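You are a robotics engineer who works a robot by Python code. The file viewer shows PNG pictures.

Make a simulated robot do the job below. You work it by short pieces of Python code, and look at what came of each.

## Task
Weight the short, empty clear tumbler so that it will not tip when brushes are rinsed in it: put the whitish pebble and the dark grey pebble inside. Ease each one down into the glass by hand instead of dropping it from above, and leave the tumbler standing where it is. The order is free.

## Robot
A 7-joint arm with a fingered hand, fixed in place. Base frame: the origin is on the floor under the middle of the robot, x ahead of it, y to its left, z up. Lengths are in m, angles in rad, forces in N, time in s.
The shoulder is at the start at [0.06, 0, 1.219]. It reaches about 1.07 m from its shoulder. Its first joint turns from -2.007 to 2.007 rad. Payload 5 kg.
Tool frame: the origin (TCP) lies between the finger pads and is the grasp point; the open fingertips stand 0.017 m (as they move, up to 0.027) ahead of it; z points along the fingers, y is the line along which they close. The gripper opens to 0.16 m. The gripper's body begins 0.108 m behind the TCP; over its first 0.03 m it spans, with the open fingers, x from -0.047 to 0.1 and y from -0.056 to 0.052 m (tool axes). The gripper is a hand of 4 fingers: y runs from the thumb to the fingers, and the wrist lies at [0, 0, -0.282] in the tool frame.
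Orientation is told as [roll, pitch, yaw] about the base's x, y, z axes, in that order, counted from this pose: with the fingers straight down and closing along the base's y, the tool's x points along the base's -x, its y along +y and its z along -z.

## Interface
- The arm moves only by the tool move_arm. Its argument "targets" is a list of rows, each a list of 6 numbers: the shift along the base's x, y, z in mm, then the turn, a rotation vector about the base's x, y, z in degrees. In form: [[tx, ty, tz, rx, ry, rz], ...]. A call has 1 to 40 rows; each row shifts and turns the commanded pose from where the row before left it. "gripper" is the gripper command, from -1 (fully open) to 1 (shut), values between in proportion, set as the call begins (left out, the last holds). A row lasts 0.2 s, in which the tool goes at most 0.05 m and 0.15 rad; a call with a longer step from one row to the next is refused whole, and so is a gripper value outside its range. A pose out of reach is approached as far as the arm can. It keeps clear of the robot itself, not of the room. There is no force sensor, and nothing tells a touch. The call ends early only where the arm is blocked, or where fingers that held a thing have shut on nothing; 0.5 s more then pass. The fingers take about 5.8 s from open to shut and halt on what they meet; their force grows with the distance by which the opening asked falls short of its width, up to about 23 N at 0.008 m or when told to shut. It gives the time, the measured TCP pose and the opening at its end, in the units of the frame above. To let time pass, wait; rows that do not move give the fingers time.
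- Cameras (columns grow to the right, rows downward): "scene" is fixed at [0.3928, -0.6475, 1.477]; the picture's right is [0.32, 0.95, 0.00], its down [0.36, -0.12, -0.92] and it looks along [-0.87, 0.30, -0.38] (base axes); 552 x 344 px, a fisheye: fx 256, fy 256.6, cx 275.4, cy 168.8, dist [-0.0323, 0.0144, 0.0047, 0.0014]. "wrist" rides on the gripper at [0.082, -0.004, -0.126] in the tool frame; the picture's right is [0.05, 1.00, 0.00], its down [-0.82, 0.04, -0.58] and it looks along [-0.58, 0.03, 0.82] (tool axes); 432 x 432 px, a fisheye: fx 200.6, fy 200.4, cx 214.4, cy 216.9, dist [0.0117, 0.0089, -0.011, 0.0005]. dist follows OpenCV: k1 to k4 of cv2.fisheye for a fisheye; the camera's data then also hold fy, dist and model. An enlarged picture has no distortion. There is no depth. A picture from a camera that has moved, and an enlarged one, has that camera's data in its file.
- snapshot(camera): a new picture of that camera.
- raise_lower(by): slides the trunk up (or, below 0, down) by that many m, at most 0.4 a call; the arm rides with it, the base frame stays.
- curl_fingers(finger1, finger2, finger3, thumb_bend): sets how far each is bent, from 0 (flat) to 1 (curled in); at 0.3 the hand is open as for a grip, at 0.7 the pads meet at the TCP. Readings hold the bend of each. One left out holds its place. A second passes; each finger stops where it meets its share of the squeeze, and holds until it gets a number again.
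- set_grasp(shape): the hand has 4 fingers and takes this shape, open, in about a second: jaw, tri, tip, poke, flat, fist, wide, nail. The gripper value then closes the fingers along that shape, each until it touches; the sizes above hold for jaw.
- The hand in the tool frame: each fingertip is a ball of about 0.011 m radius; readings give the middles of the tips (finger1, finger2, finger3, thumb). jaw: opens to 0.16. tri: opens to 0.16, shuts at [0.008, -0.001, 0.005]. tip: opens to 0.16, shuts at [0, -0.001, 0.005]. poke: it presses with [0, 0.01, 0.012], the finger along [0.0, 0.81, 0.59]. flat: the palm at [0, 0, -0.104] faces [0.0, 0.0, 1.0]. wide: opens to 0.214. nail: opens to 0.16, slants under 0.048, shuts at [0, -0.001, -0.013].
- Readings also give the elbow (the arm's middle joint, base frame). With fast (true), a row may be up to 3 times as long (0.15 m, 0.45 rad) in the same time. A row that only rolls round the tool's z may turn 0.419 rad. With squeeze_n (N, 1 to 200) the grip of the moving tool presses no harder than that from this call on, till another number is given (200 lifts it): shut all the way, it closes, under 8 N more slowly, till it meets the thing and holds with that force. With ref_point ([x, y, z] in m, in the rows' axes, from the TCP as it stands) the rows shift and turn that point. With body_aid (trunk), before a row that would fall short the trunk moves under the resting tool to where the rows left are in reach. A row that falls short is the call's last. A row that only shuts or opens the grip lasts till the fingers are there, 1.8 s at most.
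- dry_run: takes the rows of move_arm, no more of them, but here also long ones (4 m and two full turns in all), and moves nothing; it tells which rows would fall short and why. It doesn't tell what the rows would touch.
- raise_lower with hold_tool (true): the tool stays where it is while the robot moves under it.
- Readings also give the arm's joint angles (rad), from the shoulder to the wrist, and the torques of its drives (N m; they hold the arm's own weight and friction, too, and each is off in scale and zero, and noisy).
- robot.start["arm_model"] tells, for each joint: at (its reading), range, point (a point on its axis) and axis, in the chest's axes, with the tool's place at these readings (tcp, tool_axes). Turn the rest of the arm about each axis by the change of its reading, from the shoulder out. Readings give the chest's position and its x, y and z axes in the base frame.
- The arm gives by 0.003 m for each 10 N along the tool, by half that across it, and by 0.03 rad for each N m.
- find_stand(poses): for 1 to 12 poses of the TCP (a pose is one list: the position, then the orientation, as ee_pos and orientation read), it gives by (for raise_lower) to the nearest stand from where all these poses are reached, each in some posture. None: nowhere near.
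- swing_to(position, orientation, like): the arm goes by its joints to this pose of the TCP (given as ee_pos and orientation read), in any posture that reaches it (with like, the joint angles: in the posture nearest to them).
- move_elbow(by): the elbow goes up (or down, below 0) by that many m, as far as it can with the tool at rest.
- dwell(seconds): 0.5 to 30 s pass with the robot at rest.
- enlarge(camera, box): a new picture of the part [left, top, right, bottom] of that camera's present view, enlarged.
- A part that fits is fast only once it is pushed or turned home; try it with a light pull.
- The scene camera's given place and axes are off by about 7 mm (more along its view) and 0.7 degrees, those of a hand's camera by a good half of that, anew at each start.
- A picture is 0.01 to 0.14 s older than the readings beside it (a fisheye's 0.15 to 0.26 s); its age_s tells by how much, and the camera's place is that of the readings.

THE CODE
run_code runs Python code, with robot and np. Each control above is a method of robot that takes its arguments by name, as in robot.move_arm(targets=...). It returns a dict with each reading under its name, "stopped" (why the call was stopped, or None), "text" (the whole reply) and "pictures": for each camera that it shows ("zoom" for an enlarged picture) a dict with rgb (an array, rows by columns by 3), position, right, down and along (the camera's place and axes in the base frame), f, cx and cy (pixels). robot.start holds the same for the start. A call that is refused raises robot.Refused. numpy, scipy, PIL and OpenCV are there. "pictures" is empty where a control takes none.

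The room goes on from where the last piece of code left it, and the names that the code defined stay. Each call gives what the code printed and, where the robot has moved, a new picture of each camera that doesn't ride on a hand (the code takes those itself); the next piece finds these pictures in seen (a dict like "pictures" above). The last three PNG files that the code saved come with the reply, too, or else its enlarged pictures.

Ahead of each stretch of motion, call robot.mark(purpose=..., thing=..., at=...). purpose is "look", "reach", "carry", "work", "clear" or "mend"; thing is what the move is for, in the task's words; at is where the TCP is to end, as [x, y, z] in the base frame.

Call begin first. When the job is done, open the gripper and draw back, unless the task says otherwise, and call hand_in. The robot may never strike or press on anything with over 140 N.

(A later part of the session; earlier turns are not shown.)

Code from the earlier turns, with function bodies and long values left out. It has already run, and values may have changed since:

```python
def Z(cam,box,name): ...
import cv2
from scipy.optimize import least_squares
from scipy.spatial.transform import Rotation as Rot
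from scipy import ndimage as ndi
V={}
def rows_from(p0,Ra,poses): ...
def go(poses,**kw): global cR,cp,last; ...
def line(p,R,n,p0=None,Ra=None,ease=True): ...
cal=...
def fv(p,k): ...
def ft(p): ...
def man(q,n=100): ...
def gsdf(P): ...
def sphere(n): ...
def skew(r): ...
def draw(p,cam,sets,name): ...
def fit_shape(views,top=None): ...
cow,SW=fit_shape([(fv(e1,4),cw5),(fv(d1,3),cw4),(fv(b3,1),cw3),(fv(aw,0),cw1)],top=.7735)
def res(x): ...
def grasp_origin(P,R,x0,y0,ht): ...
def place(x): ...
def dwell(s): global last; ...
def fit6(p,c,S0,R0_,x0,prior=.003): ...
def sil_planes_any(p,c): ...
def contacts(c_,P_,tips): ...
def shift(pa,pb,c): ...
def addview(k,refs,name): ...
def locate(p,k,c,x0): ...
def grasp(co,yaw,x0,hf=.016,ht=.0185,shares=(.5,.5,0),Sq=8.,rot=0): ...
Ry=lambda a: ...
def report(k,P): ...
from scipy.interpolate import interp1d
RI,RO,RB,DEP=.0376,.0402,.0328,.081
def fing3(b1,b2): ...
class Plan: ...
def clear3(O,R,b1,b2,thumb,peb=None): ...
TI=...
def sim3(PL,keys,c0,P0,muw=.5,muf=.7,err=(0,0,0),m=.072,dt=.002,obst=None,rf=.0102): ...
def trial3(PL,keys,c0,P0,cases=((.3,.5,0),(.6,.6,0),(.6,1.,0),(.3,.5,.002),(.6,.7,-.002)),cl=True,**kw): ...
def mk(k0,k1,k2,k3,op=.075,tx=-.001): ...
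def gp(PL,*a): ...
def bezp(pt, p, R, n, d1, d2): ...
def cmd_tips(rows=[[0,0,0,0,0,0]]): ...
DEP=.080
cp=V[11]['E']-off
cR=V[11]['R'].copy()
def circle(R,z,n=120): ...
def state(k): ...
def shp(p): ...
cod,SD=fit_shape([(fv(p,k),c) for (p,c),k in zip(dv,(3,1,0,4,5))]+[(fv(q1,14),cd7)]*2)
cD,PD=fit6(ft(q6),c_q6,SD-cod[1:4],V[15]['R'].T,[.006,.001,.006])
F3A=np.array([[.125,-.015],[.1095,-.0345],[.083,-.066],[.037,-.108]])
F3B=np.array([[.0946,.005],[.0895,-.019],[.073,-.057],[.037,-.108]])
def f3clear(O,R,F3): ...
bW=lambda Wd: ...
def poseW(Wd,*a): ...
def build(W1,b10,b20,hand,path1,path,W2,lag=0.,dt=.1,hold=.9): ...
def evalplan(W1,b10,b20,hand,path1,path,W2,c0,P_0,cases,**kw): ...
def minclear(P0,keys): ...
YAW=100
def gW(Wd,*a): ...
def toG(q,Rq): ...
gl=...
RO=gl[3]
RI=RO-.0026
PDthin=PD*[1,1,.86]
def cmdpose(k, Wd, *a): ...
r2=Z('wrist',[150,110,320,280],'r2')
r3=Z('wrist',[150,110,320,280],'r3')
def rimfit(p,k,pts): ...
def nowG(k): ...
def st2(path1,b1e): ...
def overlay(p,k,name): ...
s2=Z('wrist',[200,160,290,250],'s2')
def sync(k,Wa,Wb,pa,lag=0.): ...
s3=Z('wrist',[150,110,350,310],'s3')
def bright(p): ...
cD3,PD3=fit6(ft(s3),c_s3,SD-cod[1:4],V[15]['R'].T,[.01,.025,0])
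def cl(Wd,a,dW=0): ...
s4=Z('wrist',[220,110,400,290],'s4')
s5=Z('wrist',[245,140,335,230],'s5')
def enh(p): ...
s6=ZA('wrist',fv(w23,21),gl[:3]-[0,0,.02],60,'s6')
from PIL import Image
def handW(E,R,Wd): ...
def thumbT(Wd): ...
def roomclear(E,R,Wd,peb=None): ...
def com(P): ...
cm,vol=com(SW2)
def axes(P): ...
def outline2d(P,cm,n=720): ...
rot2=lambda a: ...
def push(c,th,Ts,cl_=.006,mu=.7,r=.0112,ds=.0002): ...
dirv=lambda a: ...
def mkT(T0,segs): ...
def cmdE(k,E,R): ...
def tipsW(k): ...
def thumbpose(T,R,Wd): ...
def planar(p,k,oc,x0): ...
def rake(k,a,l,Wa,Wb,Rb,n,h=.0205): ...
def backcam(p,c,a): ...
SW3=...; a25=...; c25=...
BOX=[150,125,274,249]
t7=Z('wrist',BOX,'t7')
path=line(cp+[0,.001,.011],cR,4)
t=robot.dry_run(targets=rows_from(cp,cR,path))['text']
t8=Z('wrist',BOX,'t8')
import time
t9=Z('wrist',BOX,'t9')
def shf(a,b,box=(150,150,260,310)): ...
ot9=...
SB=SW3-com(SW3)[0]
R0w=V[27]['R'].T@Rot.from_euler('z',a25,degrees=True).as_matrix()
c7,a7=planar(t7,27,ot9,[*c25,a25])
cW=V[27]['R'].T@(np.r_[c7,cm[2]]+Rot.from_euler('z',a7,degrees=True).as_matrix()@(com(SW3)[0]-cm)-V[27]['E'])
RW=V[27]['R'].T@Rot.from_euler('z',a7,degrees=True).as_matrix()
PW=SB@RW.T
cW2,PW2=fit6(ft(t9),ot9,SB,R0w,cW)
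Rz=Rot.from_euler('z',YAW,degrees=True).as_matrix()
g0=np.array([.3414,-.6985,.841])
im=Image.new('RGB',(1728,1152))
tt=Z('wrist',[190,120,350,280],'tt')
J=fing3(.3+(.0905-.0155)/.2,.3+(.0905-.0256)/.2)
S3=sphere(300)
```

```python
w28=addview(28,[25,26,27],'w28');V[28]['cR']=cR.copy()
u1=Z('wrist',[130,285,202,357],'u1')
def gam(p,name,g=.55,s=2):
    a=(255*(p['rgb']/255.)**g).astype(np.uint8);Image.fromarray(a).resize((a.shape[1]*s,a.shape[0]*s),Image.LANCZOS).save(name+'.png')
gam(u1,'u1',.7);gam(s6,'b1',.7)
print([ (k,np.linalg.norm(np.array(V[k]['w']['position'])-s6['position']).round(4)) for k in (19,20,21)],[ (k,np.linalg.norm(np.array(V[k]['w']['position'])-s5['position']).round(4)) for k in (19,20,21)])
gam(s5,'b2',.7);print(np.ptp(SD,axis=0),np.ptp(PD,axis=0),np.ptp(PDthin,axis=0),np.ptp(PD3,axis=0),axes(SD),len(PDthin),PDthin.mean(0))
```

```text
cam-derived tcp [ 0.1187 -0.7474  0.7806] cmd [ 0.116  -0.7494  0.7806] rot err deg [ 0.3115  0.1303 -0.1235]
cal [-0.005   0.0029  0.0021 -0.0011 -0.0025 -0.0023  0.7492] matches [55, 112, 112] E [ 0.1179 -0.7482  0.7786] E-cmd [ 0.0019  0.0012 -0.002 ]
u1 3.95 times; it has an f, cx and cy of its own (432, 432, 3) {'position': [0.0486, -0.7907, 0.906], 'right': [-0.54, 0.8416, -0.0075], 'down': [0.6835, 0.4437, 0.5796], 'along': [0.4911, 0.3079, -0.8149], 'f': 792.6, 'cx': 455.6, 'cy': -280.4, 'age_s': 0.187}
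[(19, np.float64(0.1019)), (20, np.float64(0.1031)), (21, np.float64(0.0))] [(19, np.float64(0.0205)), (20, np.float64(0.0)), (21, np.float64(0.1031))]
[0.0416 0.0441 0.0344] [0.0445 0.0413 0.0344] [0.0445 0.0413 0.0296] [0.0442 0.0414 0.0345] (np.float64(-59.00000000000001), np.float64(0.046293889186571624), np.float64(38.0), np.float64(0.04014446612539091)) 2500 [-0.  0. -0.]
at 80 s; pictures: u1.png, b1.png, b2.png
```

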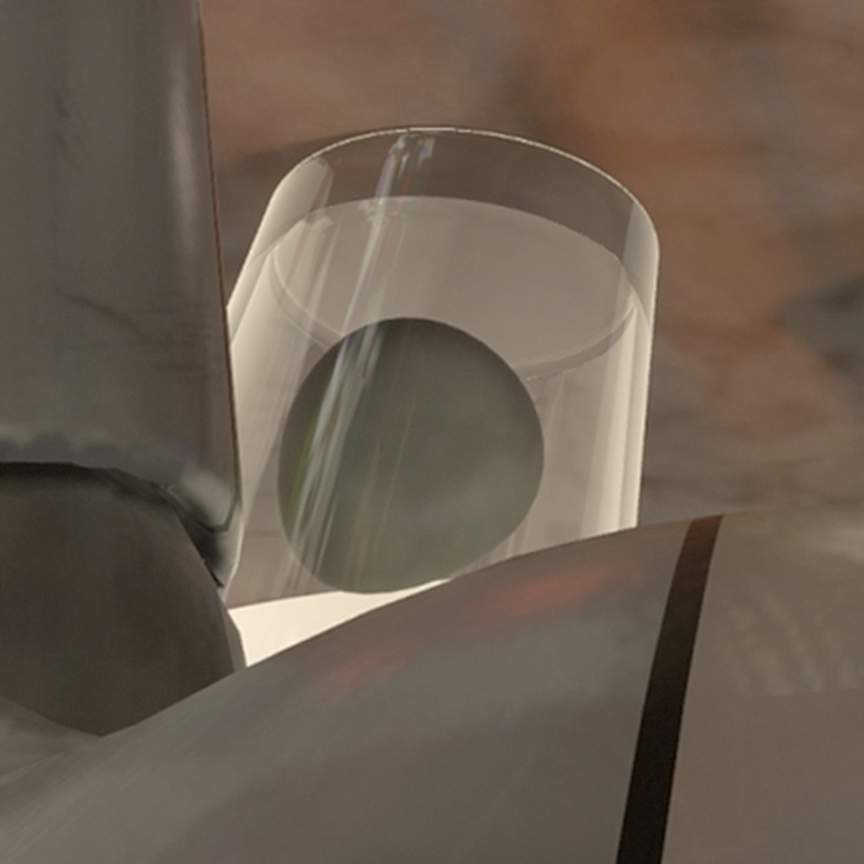

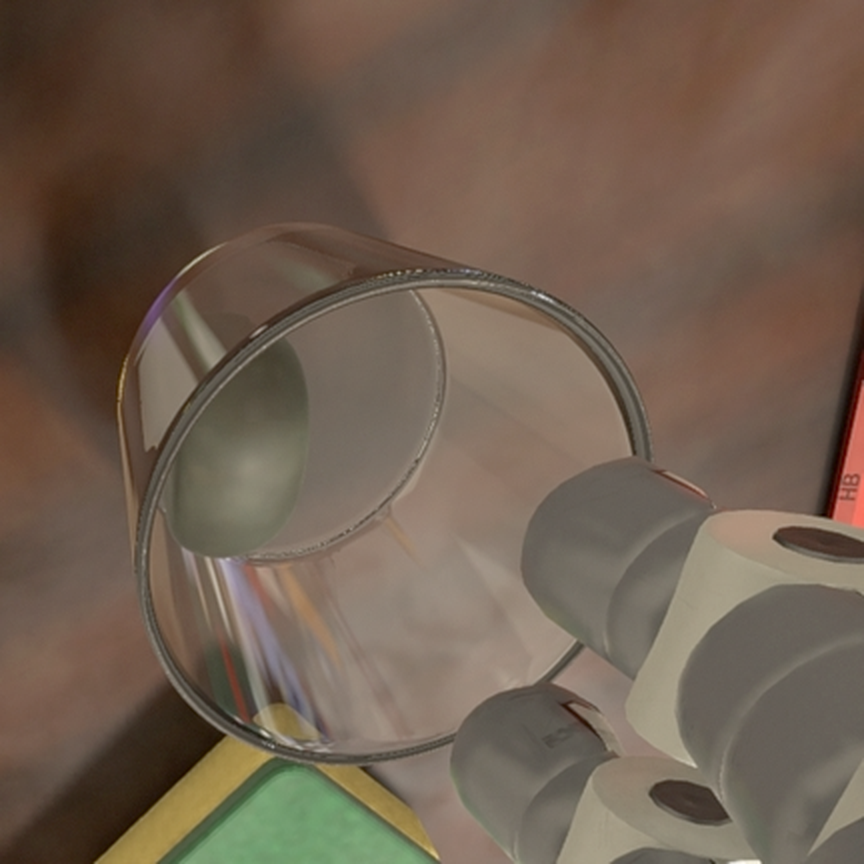

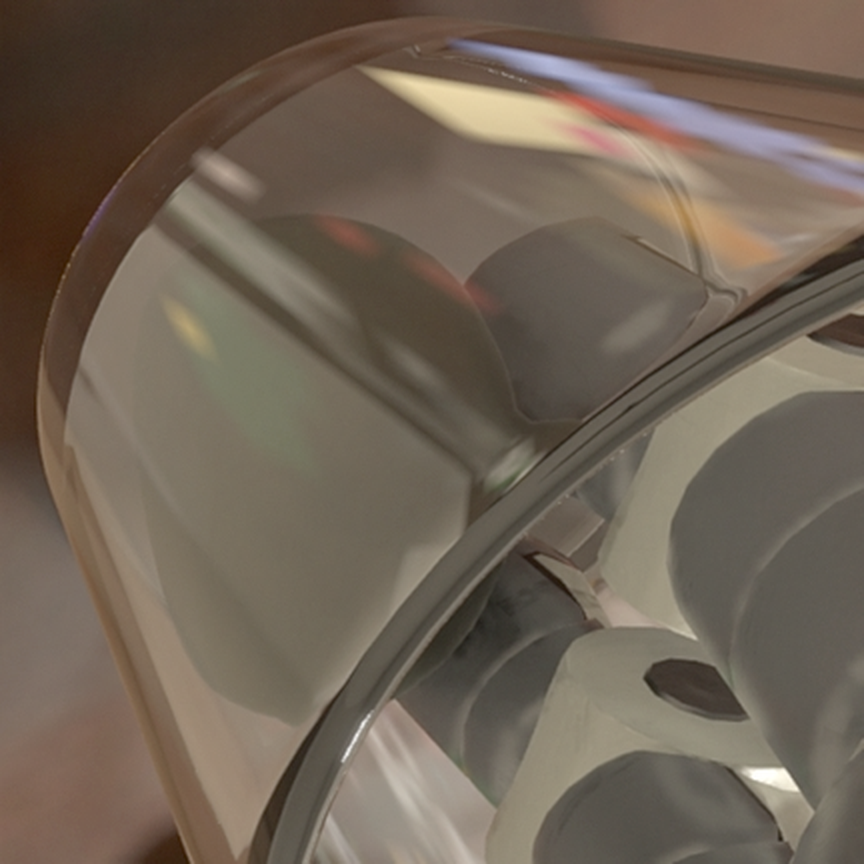

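```python
ou1=man([(410,317),(455,325),(495,350),(525,390),(543,445),(537,495),(510,535),(470,565),(420,587),(370,592),(325,580),(295,545),(280,495),(279,450),(292,402),(322,362),(362,329)])
os6=man([(235,314),(268,322),(294,350),(307,390),(309,430),(303,475),(288,517),(262,546),(225,557),(190,548),(170,520),(163,470),(165,420),(178,365),(203,328)])
def fitE(views,x0):
    NS_=[sil_planes_any(p,c) for p,c in views]
    def res(x):
        M=(Rz@Rot.from_rotvec(x[6:]).as_matrix())*x[3:6]
        return np.concatenate([N_@x[:3]+np.linalg.norm(N_@M,axis=1)-h for N_,h in NS_]+[(x[3:6]-[.023,.0145,.02])*.7,x[6:]*.002])
    s=least_squares(res,x0,x_scale=[.01]*6+[1]*3);print(Rz.T@(s.x[:3]-gl[:3]),s.x[3:6],np.degrees(s.x[6:]),np.std(s.fun));return s.x
xd=fitE([(fv(u1,28),ou1),(fv(s6,21),os6)],np.r_[gl[:3]+Rz@[0,-.017,-.06],.023,.0145,.02,0,0,0])
draw(dict(u1,rgb=(255*(u1['rgb']/255.)**.7).astype(np.uint8)),fv(u1,28),[(circle(RB,gl[2]-DEP),(0,255,255),0),(circle(gl[4],cal[6]),(255,255,0),0)],'o1')
draw(dict(s6,rgb=(255*(s6['rgb']/255.)**.7).astype(np.uint8)),fv(s6,21),[(circle(RB,gl[2]-DEP),(0,255,255),0),(circle(gl[4],cal[6]),(255,255,0),0),(circle(RO,gl[2]),(255,0,0),0)],'o2')
import os;print(os.cpu_count())
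```

```text
[ 0.0014 -0.0145 -0.0602] [0.0229 0.0149 0.0202] [ 1.5364 -9.871   2.9018] 0.000537558932014374
2
at 80 s; pictures: o1.png, o2.png
```

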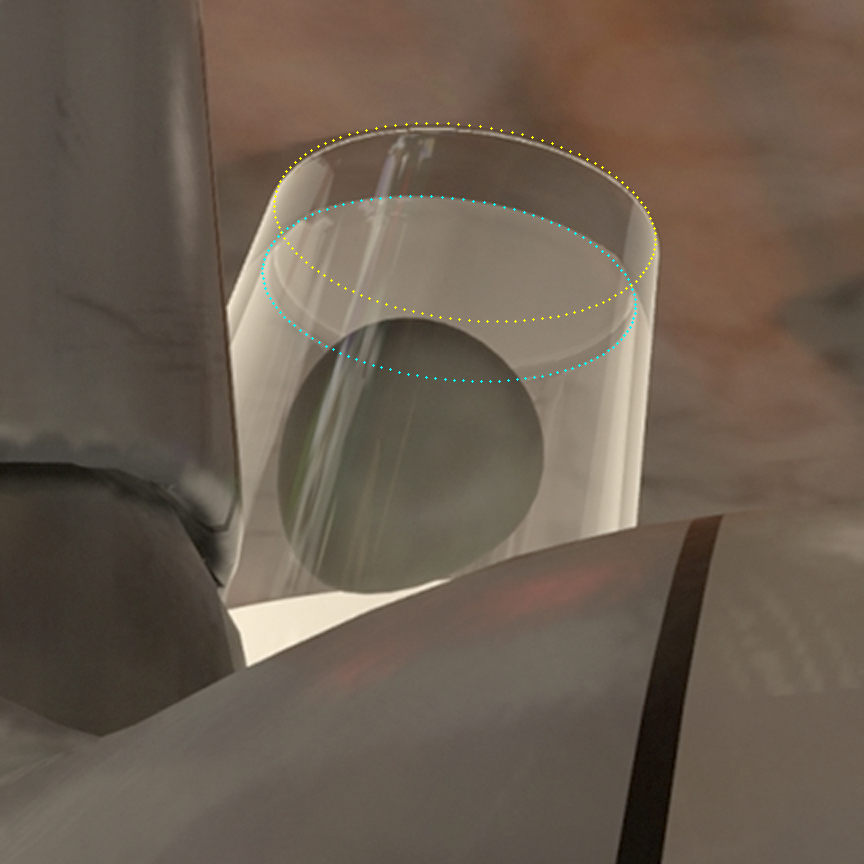

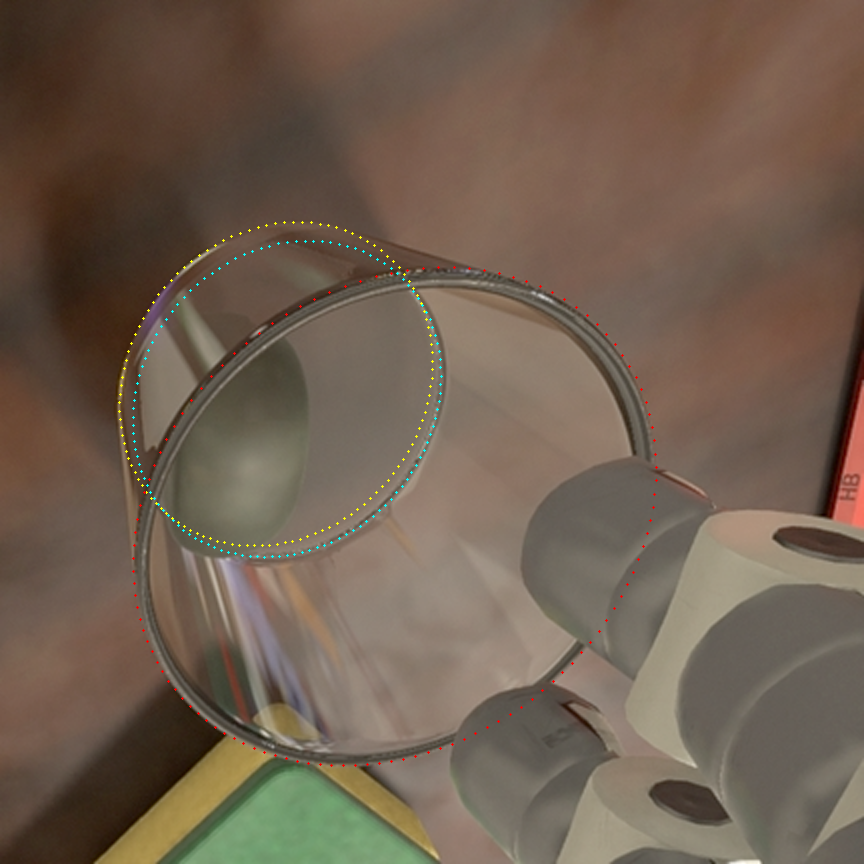

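```python
def fitSE(views,x0):
    NS_=[sil_planes_any(p,c) for p,c in views]
    def res(x):
        M=(Rz@Rot.from_rotvec(x[6:9]).as_matrix())*x[3:6];q=x[9]/(x[9]-1)
        return np.concatenate([N_@x[:3]+(abs(N_@M)**q).sum(1)**(1/q)-h for N_,h in NS_]+[(x[3:6]-[.0225,.0145,.02])*.7,x[6:9]*.002])
    s=least_squares(res,x0,x_scale=[.01]*6+[1]*4);print(Rz.T@(s.x[:3]-gl[:3]),s.x[3:6],np.degrees(s.x[6:9]),s.x[9],np.std(s.fun));return s.x
xs=fitSE([(fv(u1,28),ou1),(fv(s6,21),os6)],np.r_[xd,2.3])
aD,eD=xs[3:6],xs[9];cD=Rz.T@(xs[:3]-gl[:3]);RD=Rot.from_rotvec(xs[6:9]).as_matrix()
S9=sphere(900);BD_=S9/((abs(S9)**eD).sum(1)**(1/eD))[:,None]*aD
def dsdf(P,c,R):
    q=(P-c)@R/aD;aq=abs(q)+1e-9;w=aq**(eD-1);f=(w*aq).sum(1)**(1/eD);g=(np.sign(q)*w/aD)/(f**(eD-1))[:,None];gn=np.linalg.norm(g,axis=1);return (f-1)/gn,(g/gn[:,None])@R.T
print('wall gap',gsdf(cD+BD_@RD.T)[0].min(),'floor gap',(cD+BD_@RD.T)[:,2].min()+DEP)
def sim4(Tc,Jc_,c0,B0,cd,Rd,muw=.5,muf=.7,mup=.6,rf=.0102,dw=.001,dt=.003,m=(.066,.075),settle=True):
    T=np.arange(0,Tc[-1],dt);J=interp1d(Tc,Jc_,axis=0)(T);Jv=np.gradient(J,dt,axis=0)
    B=[B0,BD_];c=[c0.copy(),cd.copy()];R=[np.eye(3),Rd.copy()];I0=[mm*(np.trace(Cv)*np.eye(3)-Cv) for mm,Cv in zip(m,[np.cov(b.T)*.6 for b in B])]
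    for it in range(200):
        ok=True
        for f in(0,1):
            w=c[0]+B0-J[0,f,0];L=np.linalg.norm(w,axis=1)
            if L.min()<rf-.0001: c[0]=c[0]+w[L.argmin()]/L.min()*.0001;ok=False
        if ok: break
    sim4.gap0=gsdf(c[0]+B0)[0].min()-dw
    while gsdf(c[0]+B0)[0].min()-dw<-.0001: c[0]=c[0]+[0,0,.0001]
    v=np.zeros(12);log=[];k=800.;Z3=np.zeros((1,3));E3=np.eye(3)
    for i in range(len(T)):
        C=[];nf=0
        for b in (0,1):
            P=c[b]+B[b]@R[b].T
            def add(s,d,n,vo,mu,kind): 
                q=s.sum()
                if q: C.append((P[s],d[s],n,vo*np.ones((q,1)),np.full(q,mu),np.full(q,b),np.full(q,kind)))
            d,n=gsdf(P);d=d-dw;s=d<0;add(s,d,n[s],Z3,muw,0)
            d=P[:,2]+DEP;s=d<0;add(s,d,np.tile([0,0,1.],(s.sum(),1)),Z3,muw,0)
            if b==0 and np.linalg.norm(c[0]-c[1])<.053: d,n=dsdf(P,c[1],R[1]);s=d<0;add(s,d,n[s],Z3,mup,2)
            for f in(0,1):
                for l in(0,1):
                    a,e=J[i,f,l],J[i,f,l+1]-J[i,f,l];ee=e@e
                    if np.linalg.norm(c[b]-a-min(1,max(0,(c[b]-a)@e/ee))*e)>rf+(.031,.024)[b]: continue
                    t=np.clip((P-a)@e/ee,0,1)[:,None];w=P-a-t*e;L=np.sqrt((w*w).sum(1));s=L<rf
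                    if l==1: s&=t[:,0]>0
                    if s.any(): add(s,L-rf,w[s]/L[s,None],Jv[i,f,l]*(1-t[s])+Jv[i,f,l+1]*t[s],muf,1);nf+=b==0
        Mm=np.zeros((12,12))
        for b in(0,1): Mm[6*b:6*b+3,6*b:6*b+3]=m[b]*E3;Mm[6*b+3:6*b+6,6*b+3:6*b+6]=R[b]@I0[b]@R[b].T
        rhs0=Mm@v;rhs0[2]-=dt*9.81*m[0];rhs0[8]-=dt*9.81*m[1];Mm=Mm+dt*np.diag(([0]*3+[2e-5]*3)*2);vn=np.linalg.solve(Mm,rhs0);fw=np.zeros(3)
        if C:
            p,d,n,vo,mu,bb,kind=[np.concatenate(x) for x in zip(*C)];EE=np.tile(E3,(len(p),1,1))
            Jc=np.concatenate([np.concatenate([EE,-skew(p-c[0])],2)*(bb==0)[:,None,None],np.concatenate([EE,-skew(p-c[1])],2)*((bb==1)*1.-(kind==2))[:,None,None]],2);NN=n[:,:,None]*n[:,None,:];vn=v.copy();Jf=Jc.reshape(-1,12)
            for it in range(4):
                u=Jc@vn-vo;un=(u*n).sum(1);ut=u-un[:,None]*n;cn=k*dt+2;fn=np.maximum(-k*d-cn*un,0);act=fn>0
                Dm=(cn*act)[:,None,None]*NN+(mu*fn/np.maximum(np.linalg.norm(ut,axis=1),3e-4))[:,None,None]*(E3-NN)
                f0=(-k*d*act)[:,None]*n+(Dm@vo[:,:,None])[:,:,0]
                vn=np.linalg.solve(Mm+dt*Jf.T@(Dm@Jc).reshape(-1,12),rhs0+dt*Jf.T@f0.ravel())
            fw=(f0-(Dm@(Jc@vn)[:,:,None])[:,:,0])[kind==1].sum(0)
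        v=vn
        for b in(0,1): c[b]=c[b]+dt*v[6*b:6*b+3];R[b]=cv2.Rodrigues(dt*v[6*b+3:6*b+6])[0]@R[b]
        log.append(np.r_[T[i],c[0],np.linalg.norm(v[:3]),np.hypot(*fw[:2]),fw[2],nf,c[1],R[0].ravel(),R[1].ravel()])
    return np.array(log)
def summ4(L):
    f=ndi.uniform_filter1d(L[:,5],33);lc=np.nonzero(L[:,7])[0][-1]
    return f"drop {1000*(L[lc,3]-L[-1,3]):.0f} (t{L[lc,0]:.1f}) vmax {L[:,4].max():.2f}@{L[L[:,4].argmax(),0]:.1f} F {f.max():.2f}@{L[f.argmax(),0]:.1f} white {np.round(L[-1,1:4]*1000)} dark {np.round(L[-1,8:11]*1000)} vend {L[-1,4]:.3f}"
# keys: t,tx,ty,tz,tilt,pitch,b1,b2 in the frame of the line between the two tips
def traj(keys):
    keys=np.array(keys,float);Tc=np.arange(0,keys[-1,0]+.01,.05);Q=np.stack([np.interp(Tc,keys[:,0],keys[:,i]) for i in range(1,8)],1);Js=[];Ps=[]
    for q in Q:
        O,R=Plan(*q[5:7]).pose(*q[:5]);Js.append(O+fing3(*q[5:7])@R.T);Ps.append((O,R,q))
    return Tc,np.array(Js),Ps
def darkat(az): 
    Q=Rot.from_euler('z',-4-az,degrees=True).as_matrix();return Q@cD,Q@RD
def dclear(J,az):
    c,R=darkat(az);P=c+BD_@R.T;s=np.linspace(0,1,9)[:,None]
    return [round(1000*float(np.linalg.norm(np.vstack([J[f,l]*(1-s)+J[f,l+1]*s for l in(0,1)])[:,None]-P,axis=2).min()-.011),1) for f in(0,1)]
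for az in (0,30,60,90,120,150,180):
    o=[]
    for ty in (-.007,0,.006,.012):
        for tz in np.arange(-.02,-.066,-.001):
            O,R=Plan(.65,.6).pose(0,ty,tz,0)
            if min(dclear(O+fing3(.65,.6)@R.T,az))<1: break
        o.append(round(tz+.001,3).item())
    print(az,o)
by=lambda y:.3+(.0905-y)/.2
b1,b2=by(.0165),by(.027);P0=Plan(b1,b2);print(P0.psi)
for tl in (27,32,37,42):
    for ty in (-.005,-.007,-.009):
        for tz in np.arange(.012,-.02,-.0005):
            O,R=P0.pose(0,ty,tz,tl);C=clear3(O,R,b1,b2,TI(.63),cW+PW)
            if C[6]<1: break
        print(tl,ty,round(tz,4),C.round(1),O+R@cW,f3clear(O,R,F3B),f3clear(O,R,F3A))
```

```text
[ 0.0014 -0.0145 -0.0602] [0.0228 0.0148 0.0201] [ 2.338  -9.6323  2.9944] 2.018911871313168 0.0005378019092288642
wall gap 0.0038109453638550325 floor gap -0.0004050724212102119
0 [-0.032, -0.037, -0.045, -0.064]
30 [-0.029, -0.032, -0.036, -0.044]
60 [-0.028, -0.029, -0.031, -0.034]
90 [-0.028, -0.028, -0.028, -0.03]
120 [-0.03, -0.028, -0.028, -0.028]
150 [-0.036, -0.031, -0.029, -0.028]
180 [-0.042, -0.036, -0.033, -0.031]
-19.290046219187705
27 -0.005 -0.0025 [  4.1  -0.1  12.  100.8  52.5  60.1   0.7  -7.2] [ 0.0003 -0.0263  0.0077] (29.5, 55.3) (50.0, 60.1)
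27 -0.007 -0.0005 [  6.9   2.   14.7 102.8  51.7  62.1   0.9  -5.2] [ 0.0003 -0.0283  0.0097] (28.3, 57.3) (49.2, 62.1)
27 -0.009 0.0005 [  8.3   3.5  16.5 103.8  50.6  63.1   0.6  -4.2] [ 0.0003 -0.0303  0.0107] (27.2, 58.3) (48.1, 63.1)
32 -0.005 -0.005 [ -0.8  -3.8  12.4 103.   51.3  50.4   1.   -8.3] [ 0.0003 -0.0254  0.0071] (28.7, 48.6) (48.8, 50.4)
32 -0.007 -0.0035 [  1.6  -1.7  14.5 104.5  50.2  51.9   0.7  -6.8] [ 0.0003 -0.0274  0.0086] (27.6, 50.1) (47.7, 51.9)
32 -0.009 -0.0015 [  4.4   0.6  17.1 106.5  49.2  53.9   0.9  -4.8] [ 0.0003 -0.0294  0.0106] (26.5, 52.1) (46.7, 53.9)
37 -0.005 -0.0085 [ -6.9  -8.8  11.7 103.1  50.4  39.9   0.8 -10.6] [ 0.0003 -0.0242  0.0053] (27.8, 41.2) (47.8, 39.9)
37 -0.007 -0.006 [ -3.7  -5.9  14.6 105.6  49.3  42.4   0.9  -8.1] [ 0.0003 -0.0262  0.0078] (26.7, 43.7) (46.8, 42.4)
37 -0.009 -0.004 [ -1.1  -3.4  17.1 107.6  48.2  44.4   1.   -6.1] [ 0.0003 -0.0282  0.0098] (25.6, 45.7) (45.7, 44.4)
42 -0.005 -0.0115 [-11.9 -11.3  11.5 103.4  50.2  30.1   1.  -12.4] [ 0.0003 -0.023   0.0039] (26.8, 34.5) (47.6, 30.1)
42 -0.007 -0.009 [ -9.9 -11.2  14.3 105.9  48.9  32.6   0.9  -9.9] [ 0.0003 -0.025   0.0064] (25.7, 37.0) (46.4, 32.6)
42 -0.009 -0.007 [ -7.5  -8.6  16.6 107.9  47.6  34.6   0.7  -7.9] [ 0.0003 -0.027   0.0084] (24.7, 39.0) (45.1, 34.6)
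at 80 s; pictures: none, as the robot has not moved
```

```python
PWs=PW[::3]
ba,bb_=by(.0205),by(.031)
def startdark(az,dw):
    c,R=darkat(az);u=np.r_[c[:2],0]/np.linalg.norm(c[:2]);R=Rot.from_rotvec(np.cross([0,0,1],u)*.12).as_matrix()@R
    while gsdf(c+BD_@R.T)[0].min()>dw: c=c+u*.0001
    return c-[0,0,(c+BD_@R.T)[:,2].min()+DEP+.0001],R
def run4(keys,az,cases,B=None,tag=''):
    Tc,Js,Ps=traj(keys);O,R,_=Ps[0];B=PWs if B is None else B
    for muw,muf,dw,ey in cases:
        L=sim4(Tc,Js+[0,ey,0],O+R@cW+[0,ey,0],B@R.T,*startdark(az,dw),muw=muw,muf=muf,mup=muw+.1,dw=dw);print(tag,az,(muw,muf,dw,ey),summ4(L))
    return L
top=[(0,0,-.007,0,29,0,b1,b2),(.4,0,-.006,-.001,29,0,ba,bb_),(.8,0,-.007,-.005,19,0,ba,bb_),(1.2,0,-.007,-.011,9,0,ba,bb_),(1.6,0,-.007,-.019,2,0,ba,bb_)]
cases=[(.3,.6,.001,0),(.6,.9,.001,0),(.5,.8,.0025,0)]
t0=time.time()
rel={0:[(-.007,-.031),(0,-.036),(.006,-.043),(.012,-.046),(.015,-.046)],45:[(-.007,-.028),(0,-.030),(.006,-.033),(.012,-.037),(.015,-.037)],90:[(-.007,-.028),(0,-.028),(.006,-.028),(.012,-.029),(.015,-.029)],180:[(-.007,-.042),(0,-.036),(.006,-.033),(.012,-.031),(.015,-.031)]}
for az,r in rel.items():
    keys=top+[(2.2+.5*i,0,*r[i],-3,0,np.interp(i,[0,4],[ba,.46]),np.interp(i,[0,4],[bb_,.46])) for i in range(5)]+[(5.2,0,.015,.01,-3,0,.46,.46),(6,0,.015,.03,-3,0,.46,.46)]
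    run4(keys,az,cases)
print(time.time()-t0)
```

```text
0 (0.3, 0.6, 0.001, 0) drop 31 (t3.1) vmax 0.33@4.4 F 1.76@0.7 white [ -5. -20. -59.] dark [  7.  10. -65.] vend 0.000
 0 (0.6, 0.9, 0.001, 0) drop 19 (t3.1) vmax 0.15@4.4 F 3.08@3.7 white [ -2. -16. -46.] dark [  3.  12. -65.] vend 0.000
 0 (0.5, 0.8, 0.0025, 0) drop 16 (t3.1) vmax 0.13@4.4 F 1.90@3.7 white [ -0. -15. -42.] dark [  4.  11. -65.] vend 0.000
 45 (0.3, 0.6, 0.001, 0) drop 20 (t4.3) vmax 0.46@4.4 F 1.76@0.7 white [ 16.   2. -63.] dark [-13. -13. -60.] vend 0.000
 45 (0.6, 0.9, 0.001, 0) drop 30 (t4.8) vmax 0.45@4.9 F 1.95@0.8 white [ 14.   6. -65.] dark [-12. -13. -60.] vend 0.000
 45 (0.5, 0.8, 0.0025, 0) drop 23 (t4.7) vmax 0.60@4.8 F 1.60@0.8 white [ 11.   9. -62.] dark [-11. -12. -60.] vend 0.000
 90 (0.3, 0.6, 0.001, 0) drop 35 (t2.9) vmax 0.54@3.0 F 1.76@0.7 white [ 14.  -6. -63.] dark [-18.  -0. -60.] vend 0.000
 90 (0.6, 0.9, 0.001, 0) drop 7 (t3.3) vmax 0.38@3.3 F 1.95@0.8 white [  1. -16. -34.] dark [-18.  -0. -60.] vend 0.002
 90 (0.5, 0.8, 0.0025, 0) drop 24 (t3.8) vmax 0.47@3.9 F 1.60@0.8 white [ 14. -12. -55.] dark [-16.  -0. -60.] vend 0.000
 180 (0.3, 0.6, 0.001, 0) drop 31 (t2.9) vmax 0.79@3.0 F 1.76@0.7 white [ -4. -15. -63.] dark [ -1.  18. -60.] vend 0.000
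 180 (0.6, 0.9, 0.001, 0) drop 34 (t3.3) vmax 0.81@3.3 F 1.95@0.8 white [  0. -15. -64.] dark [ -1.  18. -60.] vend 0.000
 180 (0.5, 0.8, 0.0025, 0) drop 26 (t3.8) vmax 0.57@3.9 F 1.60@0.8 white [ -1. -13. -60.] dark [ -1.  16. -60.] vend 0.000
16.569897890090942
at 80 s; pictures: none, as the robot has not moved
```

```python
def series(L,keys,step=.2):
    Tc,Js,Ps=traj(keys);R0_=Ps[0][1];f=ndi.uniform_filter1d(L[:,5],33)
    for t in np.arange(.1,L[-1,0],step):
        i=np.searchsorted(L[:,0],t);Rw=L[i,11:20].reshape(3,3)@R0_@RW;m=Js[np.searchsorted(Tc,t),:,0].mean(0)
        print(round(t,1),'tips',np.round(m*1000),'white',np.round(L[i,1:4]*1000),'roll',round(np.degrees(np.arctan2(Rw[1,2],Rw[2,2]))),'long',Rw[:,0].round(2),'F',f[i].round(2),'nf',int(L[i,7]),'dark',np.round(L[i,8:11]*1000))
keys=top+[(2.2,0,-.007,-.029,-3,0,ba,bb_),(3.2,0,-.003,-.031,-3,0,ba,bb_),(4,0,-.003,-.031,-3,0,ba,bb_)]
L=run4(keys,0,cases[:1]);series(L,keys);L=run4(keys,0,cases[2:]);series(L,keys)
```

```text
0 (0.3, 0.6, 0.001, 0) drop 0 (t4.0) vmax 0.11@0.0 F 1.76@0.7 white [ -0. -21. -17.] dark [  1. -18. -60.] vend 0.000
0.1 tips [ 0. -7. -0.] white [ -0. -30.  10.] roll 28 long [ 1.   -0.02  0.08] F 0.2 nf 1 dark [  0. -18. -60.]
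0.3 tips [ 0. -6. -1.] white [ -0. -29.   9.] roll 33 long [ 1.   -0.    0.09] F 0.23 nf 2 dark [  0. -18. -60.]
0.5 tips [ 0. -6. -3.] white [ -1. -28.   8.] roll 40 long [0.99 0.01 0.1 ] F 0.93 nf 2 dark [  0. -18. -60.]
0.7 tips [ 0. -7. -4.] white [ -1. -28.   8.] roll 46 long [0.99 0.02 0.1 ] F 1.75 nf 2 dark [  0. -18. -60.]
0.9 tips [ 0. -7. -7.] white [ -1. -26.   7.] roll 55 long [0.99 0.03 0.1 ] F 0.63 nf 2 dark [  0. -18. -60.]
1.1 tips [  0.  -7. -10.] white [ -0. -25.   5.] roll 63 long [1.   0.03 0.07] F 0.26 nf 2 dark [  0. -18. -60.]
1.3 tips [  0.  -7. -14.] white [ -0. -24.   3.] roll 73 long [1.   0.04 0.04] F 0.3 nf 2 dark [  0. -18. -60.]
1.5 tips [  0.  -7. -18.] white [ -0. -22.  -1.] roll 80 long [1.   0.03 0.01] F 0.3 nf 2 dark [  0. -18. -60.]
1.7 tips [  0.  -7. -22.] white [ -0. -22.  -4.] roll 84 long [ 1.    0.02 -0.01] F 0.29 nf 2 dark [  0. -18. -60.]
1.9 tips [  0.  -7. -25.] white [ -0. -22.  -7.] roll 85 long [ 1.    0.02 -0.01] F 0.29 nf 2 dark [  0. -18. -60.]
2.1 tips [  0.  -7. -28.] white [ -0. -21. -10.] roll 87 long [ 1.    0.02 -0.01] F 0.28 nf 2 dark [  1. -18. -60.]
2.3 tips [  0.  -6. -29.] white [ -0. -21. -12.] roll 86 long [ 1.    0.02 -0.01] F 0.29 nf 2 dark [  1. -18. -60.]
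2.5 tips [  0.  -6. -30.] white [ -0. -21. -13.] roll 82 long [ 1.    0.01 -0.02] F 0.3 nf 2 dark [  1. -18. -60.]
2.7 tips [  0.  -5. -30.] white [ -0. -21. -14.] roll 78 long [ 1.    0.01 -0.02] F 0.31 nf 2 dark [  1. -18. -60.]
2.9 tips [  0.  -4. -30.] white [ -0. -21. -15.] roll 75 long [ 1.    0.   -0.03] F 0.32 nf 2 dark [  1. -18. -60.]
3.1 tips [  0.  -3. -31.] white [ -0. -21. -16.] roll 72 long [ 1.    0.   -0.03] F 0.32 nf 2 dark [  1. -18. -60.]
3.3 tips [  0.  -3. -31.] white [ -0. -21. -17.] roll 70 long [ 1.   -0.   -0.03] F 0.37 nf 2 dark [  1. -18. -60.]
3.5 tips [  0.  -3. -31.] white [ -0. -21. -17.] roll 70 long [ 1.   -0.   -0.03] F 0.38 nf 2 dark [  1. -18. -60.]
3.7 tips [  0.  -3. -31.] white [ -0. -21. -17.] roll 70 long [ 1.   -0.   -0.04] F 0.39 nf 2 dark [  1. -18. -60.]
3.9 tips [  0.  -3. -31.] white [ -0. -21. -17.] roll 70 long [ 1.   -0.   -0.04] F 0.4 nf 2 dark [  1. -18. -60.]
 0 (0.5, 0.8, 0.0025, 0) drop 0 (t4.0) vmax 0.06@0.0 F 1.60@0.8 white [  0. -19. -13.] dark [  0. -16. -60.] vend 0.000
0.1 tips [ 0. -7. -0.] white [  0. -29.  12.] roll 33 long [ 1.   -0.03  0.05] F 0.17 nf 2 dark [  0. -16. -60.]
0.3 tips [ 0. -6. -1.] white [  0. -28.  11.] roll 33 long [ 1.   -0.02  0.06] F 0.18 nf 2 dark [  0. -16. -60.]
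0.5 tips [ 0. -6. -3.] white [ -0. -28.  10.] roll 36 long [ 1.   -0.01  0.07] F 0.82 nf 2 dark [  0. -16. -60.]
0.7 tips [ 0. -7. -4.] white [ -0. -27.  10.] roll 42 long [ 1.   -0.    0.07] F 1.51 nf 2 dark [  0. -16. -60.]
0.9 tips [ 0. -7. -7.] white [ -0. -26.   9.] roll 50 long [1.   0.01 0.07] F 0.91 nf 2 dark [  0. -16. -60.]
1.1 tips [  0.  -7. -10.] white [ -0. -25.   7.] roll 59 long [1.   0.03 0.08] F 0.21 nf 2 dark [  0. -16. -60.]
1.3 tips [  0.  -7. -14.] white [ -0. -23.   5.] roll 68 long [1.   0.04 0.07] F 0.17 nf 2 dark [  0. -16. -60.]
1.5 tips [  0.  -7. -18.] white [  0. -21.   2.] roll 74 long [1.   0.03 0.04] F 0.17 nf 2 dark [  0. -16. -60.]
1.7 tips [  0.  -7. -22.] white [  0. -20.  -1.] roll 78 long [1.   0.02 0.02] F 0.2 nf 2 dark [  0. -16. -60.]
1.9 tips [  0.  -7. -25.] white [  0. -19.  -4.] roll 80 long [1.   0.01 0.02] F 0.22 nf 2 dark [  0. -16. -60.]
2.1 tips [  0.  -7. -28.] white [  0. -19.  -7.] roll 82 long [1.   0.01 0.01] F 0.2 nf 2 dark [  0. -16. -60.]
2.3 tips [  0.  -6. -29.] white [  0. -19.  -9.] roll 81 long [1.   0.01 0.01] F 0.2 nf 2 dark [  0. -16. -60.]
2.5 tips [  0.  -6. -30.] white [  0. -19. -10.] roll 78 long [1.   0.   0.01] F 0.22 nf 2 dark [  0. -16. -60.]
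2.7 tips [  0.  -5. -30.] white [  0. -19. -11.] roll 74 long [ 1.   -0.    0.01] F 0.22 nf 2 dark [  0. -16. -60.]
2.9 tips [  0.  -4. -30.] white [  0. -19. -11.] roll 72 long [ 1.   -0.    0.01] F 0.22 nf 2 dark [  0. -16. -60.]
3.1 tips [  0.  -3. -31.] white [  0. -19. -12.] roll 69 long [ 1.   -0.01  0.01] F 0.22 nf 2 dark [  0. -16. -60.]
3.3 tips [  0.  -3. -31.] white [  0. -19. -13.] roll 67 long [ 1.   -0.01  0.01] F 0.27 nf 2 dark [  0. -16. -60.]
3.5 tips [  0.  -3. -31.] white [  0. -19. -13.] roll 67 long [ 1.   -0.01  0.01] F 0.29 nf 2 dark [  0. -16. -60.]
3.7 tips [  0.  -3. -31.] white [  0. -19. -13.] roll 67 long [ 1.   -0.01  0.01] F 0.31 nf 2 dark [  0. -16. -60.]
3.9 tips [  0.  -3. -31.] white [  0. -19. -13.] roll 67 long [ 1.   -0.01  0.01] F 0.31 nf 2 dark [  0. -16. -60.]
at 80 s; pictures: none, as the robot has not moved
```

```python
def mktop(y0,y1,y2,y3,tl=29,z0=0): return [(0,0,y0,z0,tl,0,b1,b2),(.4,0,y1,z0-.002,tl,0,ba,bb_),(.8,0,y2,-.0075,19,0,ba,bb_),(1.2,0,y2,-.0135,9,0,ba,bb_),(1.6,0,y3,-.021,2,0,ba,bb_),(2.1,0,y3,-.029,-3,0,ba,bb_),(2.4,0,y3,-.029,-3,0,ba,bb_)]
cs=[(.3,.6,.001,0),(.3,.6,0,.002),(.8,1.,0,.002),(.6,.5,0,.002),(.6,.9,.001,0),(.5,.8,.0025,-.001)]
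for a in ((-.009,-.006,-.005,-.005,29,.001),(-.009,-.006,-.0045,-.006,29,.001),(-.010,-.0075,-.0065,-.0065,29,.0015),(-.007,-.004,-.0035,-.005,27,0)):
    keys=mktop(*a);Tc,Js,Ps=traj(keys);print(a,np.min([clear3(O,R,q[5],q[6],TI(.61)) for O,R,q in Ps],0).round(1),dclear(Js[-1],0))
    run4(keys,0,cs)
```

```text
(-0.009, -0.006, -0.005, -0.005, 29, 0.001) [ 5.3  0.1  9.3 45.4 40.8 60.5] [5.6, 4.7]
 0 (0.3, 0.6, 0.001, 0) drop 0 (t2.4) vmax 0.12@0.0 F 0.47@2.4 white [ -0. -21. -15.] dark [  1. -18. -60.] vend 0.000
 0 (0.3, 0.6, 0, 0.002) drop 51 (t0.5) vmax 0.60@0.5 F 0.28@0.3 white [ -7. -17. -61.] dark [  6.  12. -65.] vend 0.000
 0 (0.8, 1.0, 0, 0.002) drop 39 (t0.4) vmax 0.58@0.5 F 0.18@0.3 white [ -5. -19. -48.] dark [  5.  10. -65.] vend 0.000
 0 (0.6, 0.5, 0, 0.002) drop 40 (t0.4) vmax 0.58@0.4 F 0.35@0.1 white [ -6. -19. -48.] dark [  6.   9. -65.] vend 0.000
 0 (0.6, 0.9, 0.001, 0) drop 0 (t2.4) vmax 0.11@0.0 F 0.37@2.4 white [ -0. -21. -15.] dark [  0. -18. -60.] vend 0.000
 0 (0.5, 0.8, 0.0025, -0.001) drop 0 (t2.4) vmax 0.07@0.0 F 0.30@2.4 white [  0. -19. -10.] dark [  0. -16. -60.] vend 0.000
(-0.009, -0.006, -0.0045, -0.006, 29, 0.001) [ 5.1 -0.   8.8 45.4 40.4 60.5] [5.3, 4.4]
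 0 (0.3, 0.6, 0.001, 0) drop 0 (t2.4) vmax 0.12@0.0 F 0.52@1.5 white [ -0. -20. -14.] dark [  1. -18. -60.] vend 0.000
 0 (0.3, 0.6, 0, 0.002) drop 51 (t0.5) vmax 0.59@0.5 F 0.28@0.3 white [ -6. -18. -61.] dark [  6.  12. -65.] vend 0.000
 0 (0.8, 1.0, 0, 0.002) drop 40 (t0.4) vmax 0.59@0.5 F 0.18@0.3 white [ -5. -19. -48.] dark [  5.  10. -65.] vend 0.000
 0 (0.6, 0.5, 0, 0.002) drop 40 (t0.4) vmax 0.58@0.4 F 0.35@0.1 white [ -6. -19. -48.] dark [  6.   9. -65.] vend 0.000
 0 (0.6, 0.9, 0.001, 0) drop 0 (t2.4) vmax 0.11@0.0 F 0.39@2.4 white [ -0. -21. -14.] dark [  0. -18. -60.] vend 0.000
 0 (0.5, 0.8, 0.0025, -0.001) drop 0 (t2.4) vmax 0.07@0.0 F 0.30@2.4 white [  0. -19. -10.] dark [  0. -16. -60.] vend 0.000
(-0.01, -0.0075, -0.0065, -0.0065, 29, 0.0015) [ 6.6  0.8 10.8 45.4 40.1 61. ] [5.1, 4.3]
 0 (0.3, 0.6, 0.001, 0) drop 0 (t2.4) vmax 0.10@0.0 F 0.42@2.4 white [ -0. -21. -13.] dark [  1. -18. -60.] vend 0.000
 0 (0.3, 0.6, 0, 0.002) drop 0 (t2.4) vmax 0.19@0.0 F 0.55@2.4 white [ -0. -22. -20.] dark [  1. -19. -60.] vend 0.000
 0 (0.8, 1.0, 0, 0.002) drop 0 (t2.4) vmax 0.20@0.0 F 0.33@2.4 white [ -1. -22. -19.] dark [  0. -19. -60.] vend 0.000
 0 (0.6, 0.5, 0, 0.002) drop 0 (t2.4) vmax 0.22@0.0 F 1.88@1.5 white [ -2. -20. -17.] dark [  0. -19. -60.] vend 0.000
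 0 (0.6, 0.9, 0.001, 0) drop 0 (t2.4) vmax 0.09@0.0 F 0.30@2.4 white [ -0. -21. -12.] dark [  0. -18. -60.] vend 0.000
 0 (0.5, 0.8, 0.0025, -0.001) drop 0 (t2.4) vmax 0.06@0.0 F 0.33@2.4 white [  0. -19. -10.] dark [  0. -16. -60.] vend 0.000
(-0.007, -0.004, -0.0035, -0.005, 27, 0) [ 4.3 -0.6  7.9 45.4 40.8 62.3] [5.6, 4.7]
 0 (0.3, 0.6, 0.001, 0) drop 0 (t2.4) vmax 0.06@0.0 F 0.81@2.1 white [ -0. -19. -15.] dark [  1. -18. -60.] vend 0.000
 0 (0.3, 0.6, 0, 0.002) drop 51 (t0.3) vmax 0.64@0.3 F 0.42@0.1 white [ -4. -18. -61.] dark [  4.  13. -65.] vend 0.000
 0 (0.8, 1.0, 0, 0.002) drop 0 (t2.4) vmax 0.56@0.4 F 44.77@1.0 white [  4. -25. -34.] dark [  1. -20. -61.] vend 0.000
 0 (0.6, 0.5, 0, 0.002) drop 0 (t2.4) vmax 0.62@0.3 F 98.09@1.4 white [ -2. -26. -34.] dark [  1. -19. -61.] vend 0.000
 0 (0.6, 0.9, 0.001, 0) drop 0 (t2.4) vmax 0.07@0.4 F 0.70@1.5 white [ -0. -19. -15.] dark [  0. -18. -60.] vend 0.000
 0 (0.5, 0.8, 0.0025, -0.001) drop 0 (t2.4) vmax 0.10@0.0 F 0.33@2.4 white [ -0. -18. -11.] dark [  0. -16. -60.] vend 0.000
at 80 s; pictures: none, as the robot has not moved
```

```python
So=SW-com(SW)[0];So=So@Rot.from_euler('z',-71,degrees=True).as_matrix().T;print(So[:,0].min(),So[:,0].max())
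alts=[]
for flip in ([1,-1,-1],[-1,1,-1]):
    c_,P_=fit6(ft(t9),ot9,(So*flip)@Rot.from_euler('z',6,degrees=True).as_matrix().T,RW,cW);alts.append((c_,P_));contacts(c_,P_,last['fingertips'])
pick=0 if So[:,0].min()<-So[:,0].max() else 1
SH=[PWs,PW2[::3],alts[pick][1][::3],PWs*[1,1,.9]]
def mc(keys,n,az=0,seed=0,verbose=True,sd=.0012):
    rng=np.random.default_rng(seed);Tc,Js,Ps=traj(keys);O,R,_=Ps[0];out=[]
    for i in range(n):
        muw=rng.uniform(.25,.8);muf=rng.uniform(.5,1.);dw=rng.uniform(0,.003);e=rng.normal(0,sd,3)*[1.5,1,.7];rf=rng.uniform(.0092,.0106);j=i%4
        L=sim4(Tc,Js+e,O+R@cW+e,SH[j]@R.T,*startdark(az,dw),muw=muw,muf=muf,mup=muw+.1,dw=dw,rf=rf);out.append(L)
        if verbose: print(j,np.round([muw,muf],2).tolist(),np.round(np.r_[dw,rf,e]*1000,1).tolist(),summ4(L))
    return out
keys=mktop(-.0105,-.008,-.0072,-.007,27,.003);Tc,Js,Ps=traj(keys);print(np.min([clear3(O,R,q[5],q[6],TI(.61)) for O,R,q in Ps],0).round(1),clear3(*Ps[0][:2],b1,b2,TI(.63),cW+PW).round(1))
O,R=poseW(.04,-.002,-.0015,0,27,0);print('dark run',clear3(O,R,.64,.59,TI(.6)).round(1))
_=mc(keys,24)
```

```text
-0.026748082652723913 0.02651754086035589
c [ 0.0072 -0.0013  0.0077] rot [-7.8918 -4.7354 -2.6691] rms 0.00104
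   -5.5 [ 0.5896  0.7535 -0.2908]
   -3.2 [-0.0998  0.9948 -0.0211]
   -4.0 [-0.3711 -0.8954 -0.2462]
c [ 0.0091 -0.0017  0.0075] rot [-0.2585 -0.7101 -0.834 ] rms 0.00023
   -4.1 [ 0.5887  0.8069 -0.0477]
   -3.7 [0.0317 0.9898 0.1389]
   -4.3 [-0.2583 -0.9109 -0.3217]
[ 7.2  1.  11.5 45.4 39.9 65.3] [  7.9   5.7  19.4 106.3  50.3  65.6   1.9  -1.7]
dark run [  7.5   2.4  24.2 110.3  47.3  57.4]
0 [0.6, 0.63] [0.1, 10.0, 0.2, -0.6, 0.3] drop 0 (t2.4) vmax 0.15@0.0 F 0.49@0.6 white [ -0. -22. -13.] dark [  0. -19. -60.] vend 0.000
1 [0.65, 0.77] [2.8, 9.2, -1.1, 0.0, -2.0] drop 0 (t2.4) vmax 0.08@0.0 F 0.27@2.4 white [ -0. -18. -13.] dark [  0. -16. -60.] vend 0.000
2 [0.65, 0.59] [2.6, 9.2, -0.6, 0.5, 0.9] drop 0 (t2.4) vmax 0.08@0.0 F 0.37@2.4 white [ -0. -20. -14.] dark [  0. -16. -60.] vend 0.000
3 [0.32, 0.84] [1.9, 10.6, 1.6, 0.1, -0.6] drop 0 (t2.4) vmax 0.10@0.0 F 0.32@0.7 white [  1. -20. -11.] dark [  0. -17. -60.] vend 0.000
0 [0.63, 0.83] [2.1, 9.9, -0.4, -0.2, 0.5] drop 0 (t2.4) vmax 0.06@0.0 F 0.35@0.5 white [ -0. -19. -10.] dark [  0. -17. -60.] vend 0.000
1 [0.42, 0.74] [2.7, 9.7, 1.4, 1.8, -1.1] drop 0 (t2.4) vmax 0.07@0.0 F 0.32@2.4 white [  1. -18. -13.] dark [  0. -16. -60.] vend 0.000
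2 [0.58, 0.67] [1.2, 9.3, -0.6, 1.7, 1.6] drop 0 (t2.4) vmax 0.20@0.0 F 0.53@2.2 white [ -1. -21. -17.] dark [  0. -18. -60.] vend 0.000
3 [0.71, 0.89] [0.7, 9.4, -0.0, 0.8, -1.1] drop 0 (t2.4) vmax 0.16@0.0 F 0.33@2.4 white [ -0. -21. -19.] dark [  0. -18. -60.] vend 0.000
0 [0.5, 0.9] [0.7, 9.3, -1.2, -0.5, -1.0] drop 0 (t2.4) vmax 0.07@0.0 F 0.31@2.4 white [ -1. -22. -14.] dark [  0. -18. -60.] vend 0.000
1 [0.57, 0.65] [2.0, 9.3, 2.9, 1.6, 0.5] drop 0 (t2.4) vmax 0.12@0.0 F 0.35@2.4 white [  2. -19. -13.] dark [  0. -17. -60.] vend 0.000
2 [0.6, 0.96] [1.3, 10.5, -1.1, 2.2, -1.1] drop 0 (t2.4) vmax 0.09@0.0 F 0.31@2.4 white [ -1. -22. -14.] dark [  0. -18. -60.] vend 0.000
3 [0.5, 0.88] [1.5, 10.2, 0.3, -0.8, -0.3] drop 0 (t2.4) vmax 0.12@0.0 F 0.27@0.5 white [  0. -21. -12.] dark [  0. -17. -60.] vend 0.000
0 [0.64, 0.97] [0.3, 9.2, 2.3, -0.9, 1.4] drop 0 (t2.4) vmax 0.18@0.0 F 0.40@0.6 white [  1. -22. -11.] dark [  0. -19. -60.] vend 0.000
1 [0.73, 0.99] [2.9, 10.4, 0.4, 1.2, 0.1] drop 0 (t2.4) vmax 0.03@0.0 F 0.26@2.4 white [  0. -18. -10.] dark [  0. -16. -60.] vend 0.000
2 [0.51, 0.62] [2.4, 9.8, 1.8, -0.2, -0.9] drop 0 (t2.4) vmax 0.05@0.0 F 0.32@2.4 white [  1. -21. -12.] dark [  0. -16. -60.] vend 0.000
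3 [0.76, 0.52] [2.2, 9.2, -4.1, 0.5, -0.5] drop 0 (t2.4) vmax 0.12@0.0 F 0.93@2.1 white [ -2. -16. -12.] dark [  0. -17. -60.] vend 0.000
0 [0.67, 0.76] [2.8, 9.7, -1.4, 1.7, 0.6] drop 0 (t2.4) vmax 0.10@0.0 F 0.30@2.4 white [ -1. -18. -12.] dark [  0. -16. -60.] vend 0.000
1 [0.49, 0.98] [1.7, 9.5, 0.1, -1.7, -0.1] drop 0 (t2.4) vmax 0.04@0.0 F 0.32@0.5 white [  0. -20. -10.] dark [  0. -17. -60.] vend 0.000
2 [0.32, 0.64] [1.8, 9.6, -1.0, -1.2, -0.9] drop 0 (t2.4) vmax 0.04@0.0 F 0.37@2.4 white [ -1. -21. -12.] dark [  0. -17. -60.] vend 0.000
3 [0.48, 0.91] [1.9, 10.0, 1.9, 1.7, 1.0] drop 0 (t2.4) vmax 0.18@0.0 F 0.30@2.4 white [  1. -20. -13.] dark [  0. -17. -60.] vend 0.000
0 [0.72, 0.57] [1.2, 9.8, 0.7, 0.5, 0.3] drop 0 (t2.4) vmax 0.12@0.0 F 0.34@2.4 white [  0. -20. -14.] dark [  0. -18. -60.] vend 0.000
1 [0.71, 0.5] [1.1, 10.2, 1.9, -0.3, 0.1] drop 0 (t2.4) vmax 0.11@0.0 F 0.41@0.5 white [  1. -19. -13.] dark [  0. -18. -60.] vend 0.000
2 [0.77, 0.56] [2.6, 9.9, 0.5, -0.1, -1.0] drop 0 (t2.4) vmax 0.05@0.0 F 0.40@2.4 white [ -0. -19. -14.] dark [  0. -16. -60.] vend 0.000
3 [0.79, 0.89] [0.9, 9.9, -0.4, 2.2, -0.0] drop 0 (t2.4) vmax 0.20@0.0 F 2.27@1.3 white [ -1. -17. -13.] dark [  0. -18. -60.] vend 0.000
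at 80 s; pictures: none, as the robot has not moved
```

```python
SH[2]=alts[1][1][::3]
YAW=104;Rz=Rot.from_euler('z',YAW,degrees=True).as_matrix()
PL=Plan(b1,b2)
Eh,Rh=gp(PL,0,-.0105,.012,26)
off16=V[16]['E']-V[16]['cmd'];print(off16,Eh)
path=bezp(PL.mid,Eh-off16,Rh,17,np.array([0,.03,.12]),np.array([-.04,0,.075]))
for p,R in path:
    O,Rq=Rz.T@(p+off16-gl[:3]),Rz.T@R;print(p,clear3(O,Rq,b1,b2,TI(.63),cW+PW).round(0),f3clear(O,Rq,F3B))
rw=np.array(rows_from(cp,cR,path));print(np.linalg.norm(rw[:,:3],axis=1).max(),np.linalg.norm(rw[:,3:],axis=1).max())
print(robot.dry_run(targets=rows_from(cp,cR,path+[gp(Plan(ba,bb_),*k[1:6]) for k in keys]))['text'])
```

```text
[ 0.0016  0.001  -0.0003] [ 0.3663 -0.6861  0.87  ]
[ 0.1164 -0.7472  0.7878] [211. 188. 160.  18. 172.  40. 170. -73.] (172.4, 21.0)
[ 0.1182 -0.7435  0.8   ] [208. 186. 156.  31. 178.  52. 167. -61.] (177.7, 32.4)
[ 0.1228 -0.7385  0.8156] [202. 181. 150.  47. 184.  66. 161. -46.] (183.3, 47.0)
[ 0.1316 -0.7329  0.8332] [191. 171. 141.  65. 189.  81. 150. -28.] (187.1, 63.2)
[ 0.1454 -0.7267  0.8512] [175. 158. 125.  84. 193.  97. 135. -11.] (187.4, 79.4)
[ 0.1643 -0.7205  0.8682] [156. 141. 107. 101. 193. 111. 118.   6.] (177.6, 94.4)
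[ 0.1878 -0.7145  0.883 ] [133. 121.  86. 117. 189. 122.  99.  21.] (163.1, 106.8)
[ 0.2146 -0.709   0.8947] [109. 100.  65. 130. 180. 130.  81.  32.] (145.7, 115.8)
[ 0.243  -0.704   0.9026] [ 85.  79.  53. 139. 163. 134.  64.  40.] (126.5, 120.9)
[ 0.271  -0.6997  0.9065] [ 62.  61.  52. 144. 143. 133.  51.  44.] (106.6, 121.8)
[ 0.2969 -0.6961  0.9064] [ 45.  46.  59. 145. 123. 129.  44.  44.] (87.0, 118.7)
[ 0.319  -0.6932  0.9028] [ 35.  36.  55. 143. 103. 121.  42.  40.] (68.9, 112.3)
[ 0.3366 -0.691   0.8966] [ 31.  30.  46. 138.  86. 111.  41.  34.] (53.0, 103.4)
[ 0.3494 -0.6893  0.8889] [ 28.  26.  40. 131.  72. 100.  32.  26.] (40.3, 93.4)
[ 0.3577 -0.6882  0.8811] [ 22.  20.  35. 124.  62.  90.  22.  18.] (31.9, 83.7)
[ 0.3625 -0.6874  0.8744] [ 16.  15.  30. 118.  56.  81.  14.  11.] (27.8, 75.6)
[ 0.3647 -0.687   0.8702] [ 11.  11.  27. 114.  53.  76.  10.   7.] (26.0, 70.6)
29.89190071615023 4.933462987872344
every row is in reach
fingertips at the last pose, as now bent (base frame): [[0.356, -0.713, 0.812], [0.348, -0.682, 0.812], [0.282, -0.646, 0.816], [0.401, -0.687, 0.811]]
at 80 s; pictures: scene
```

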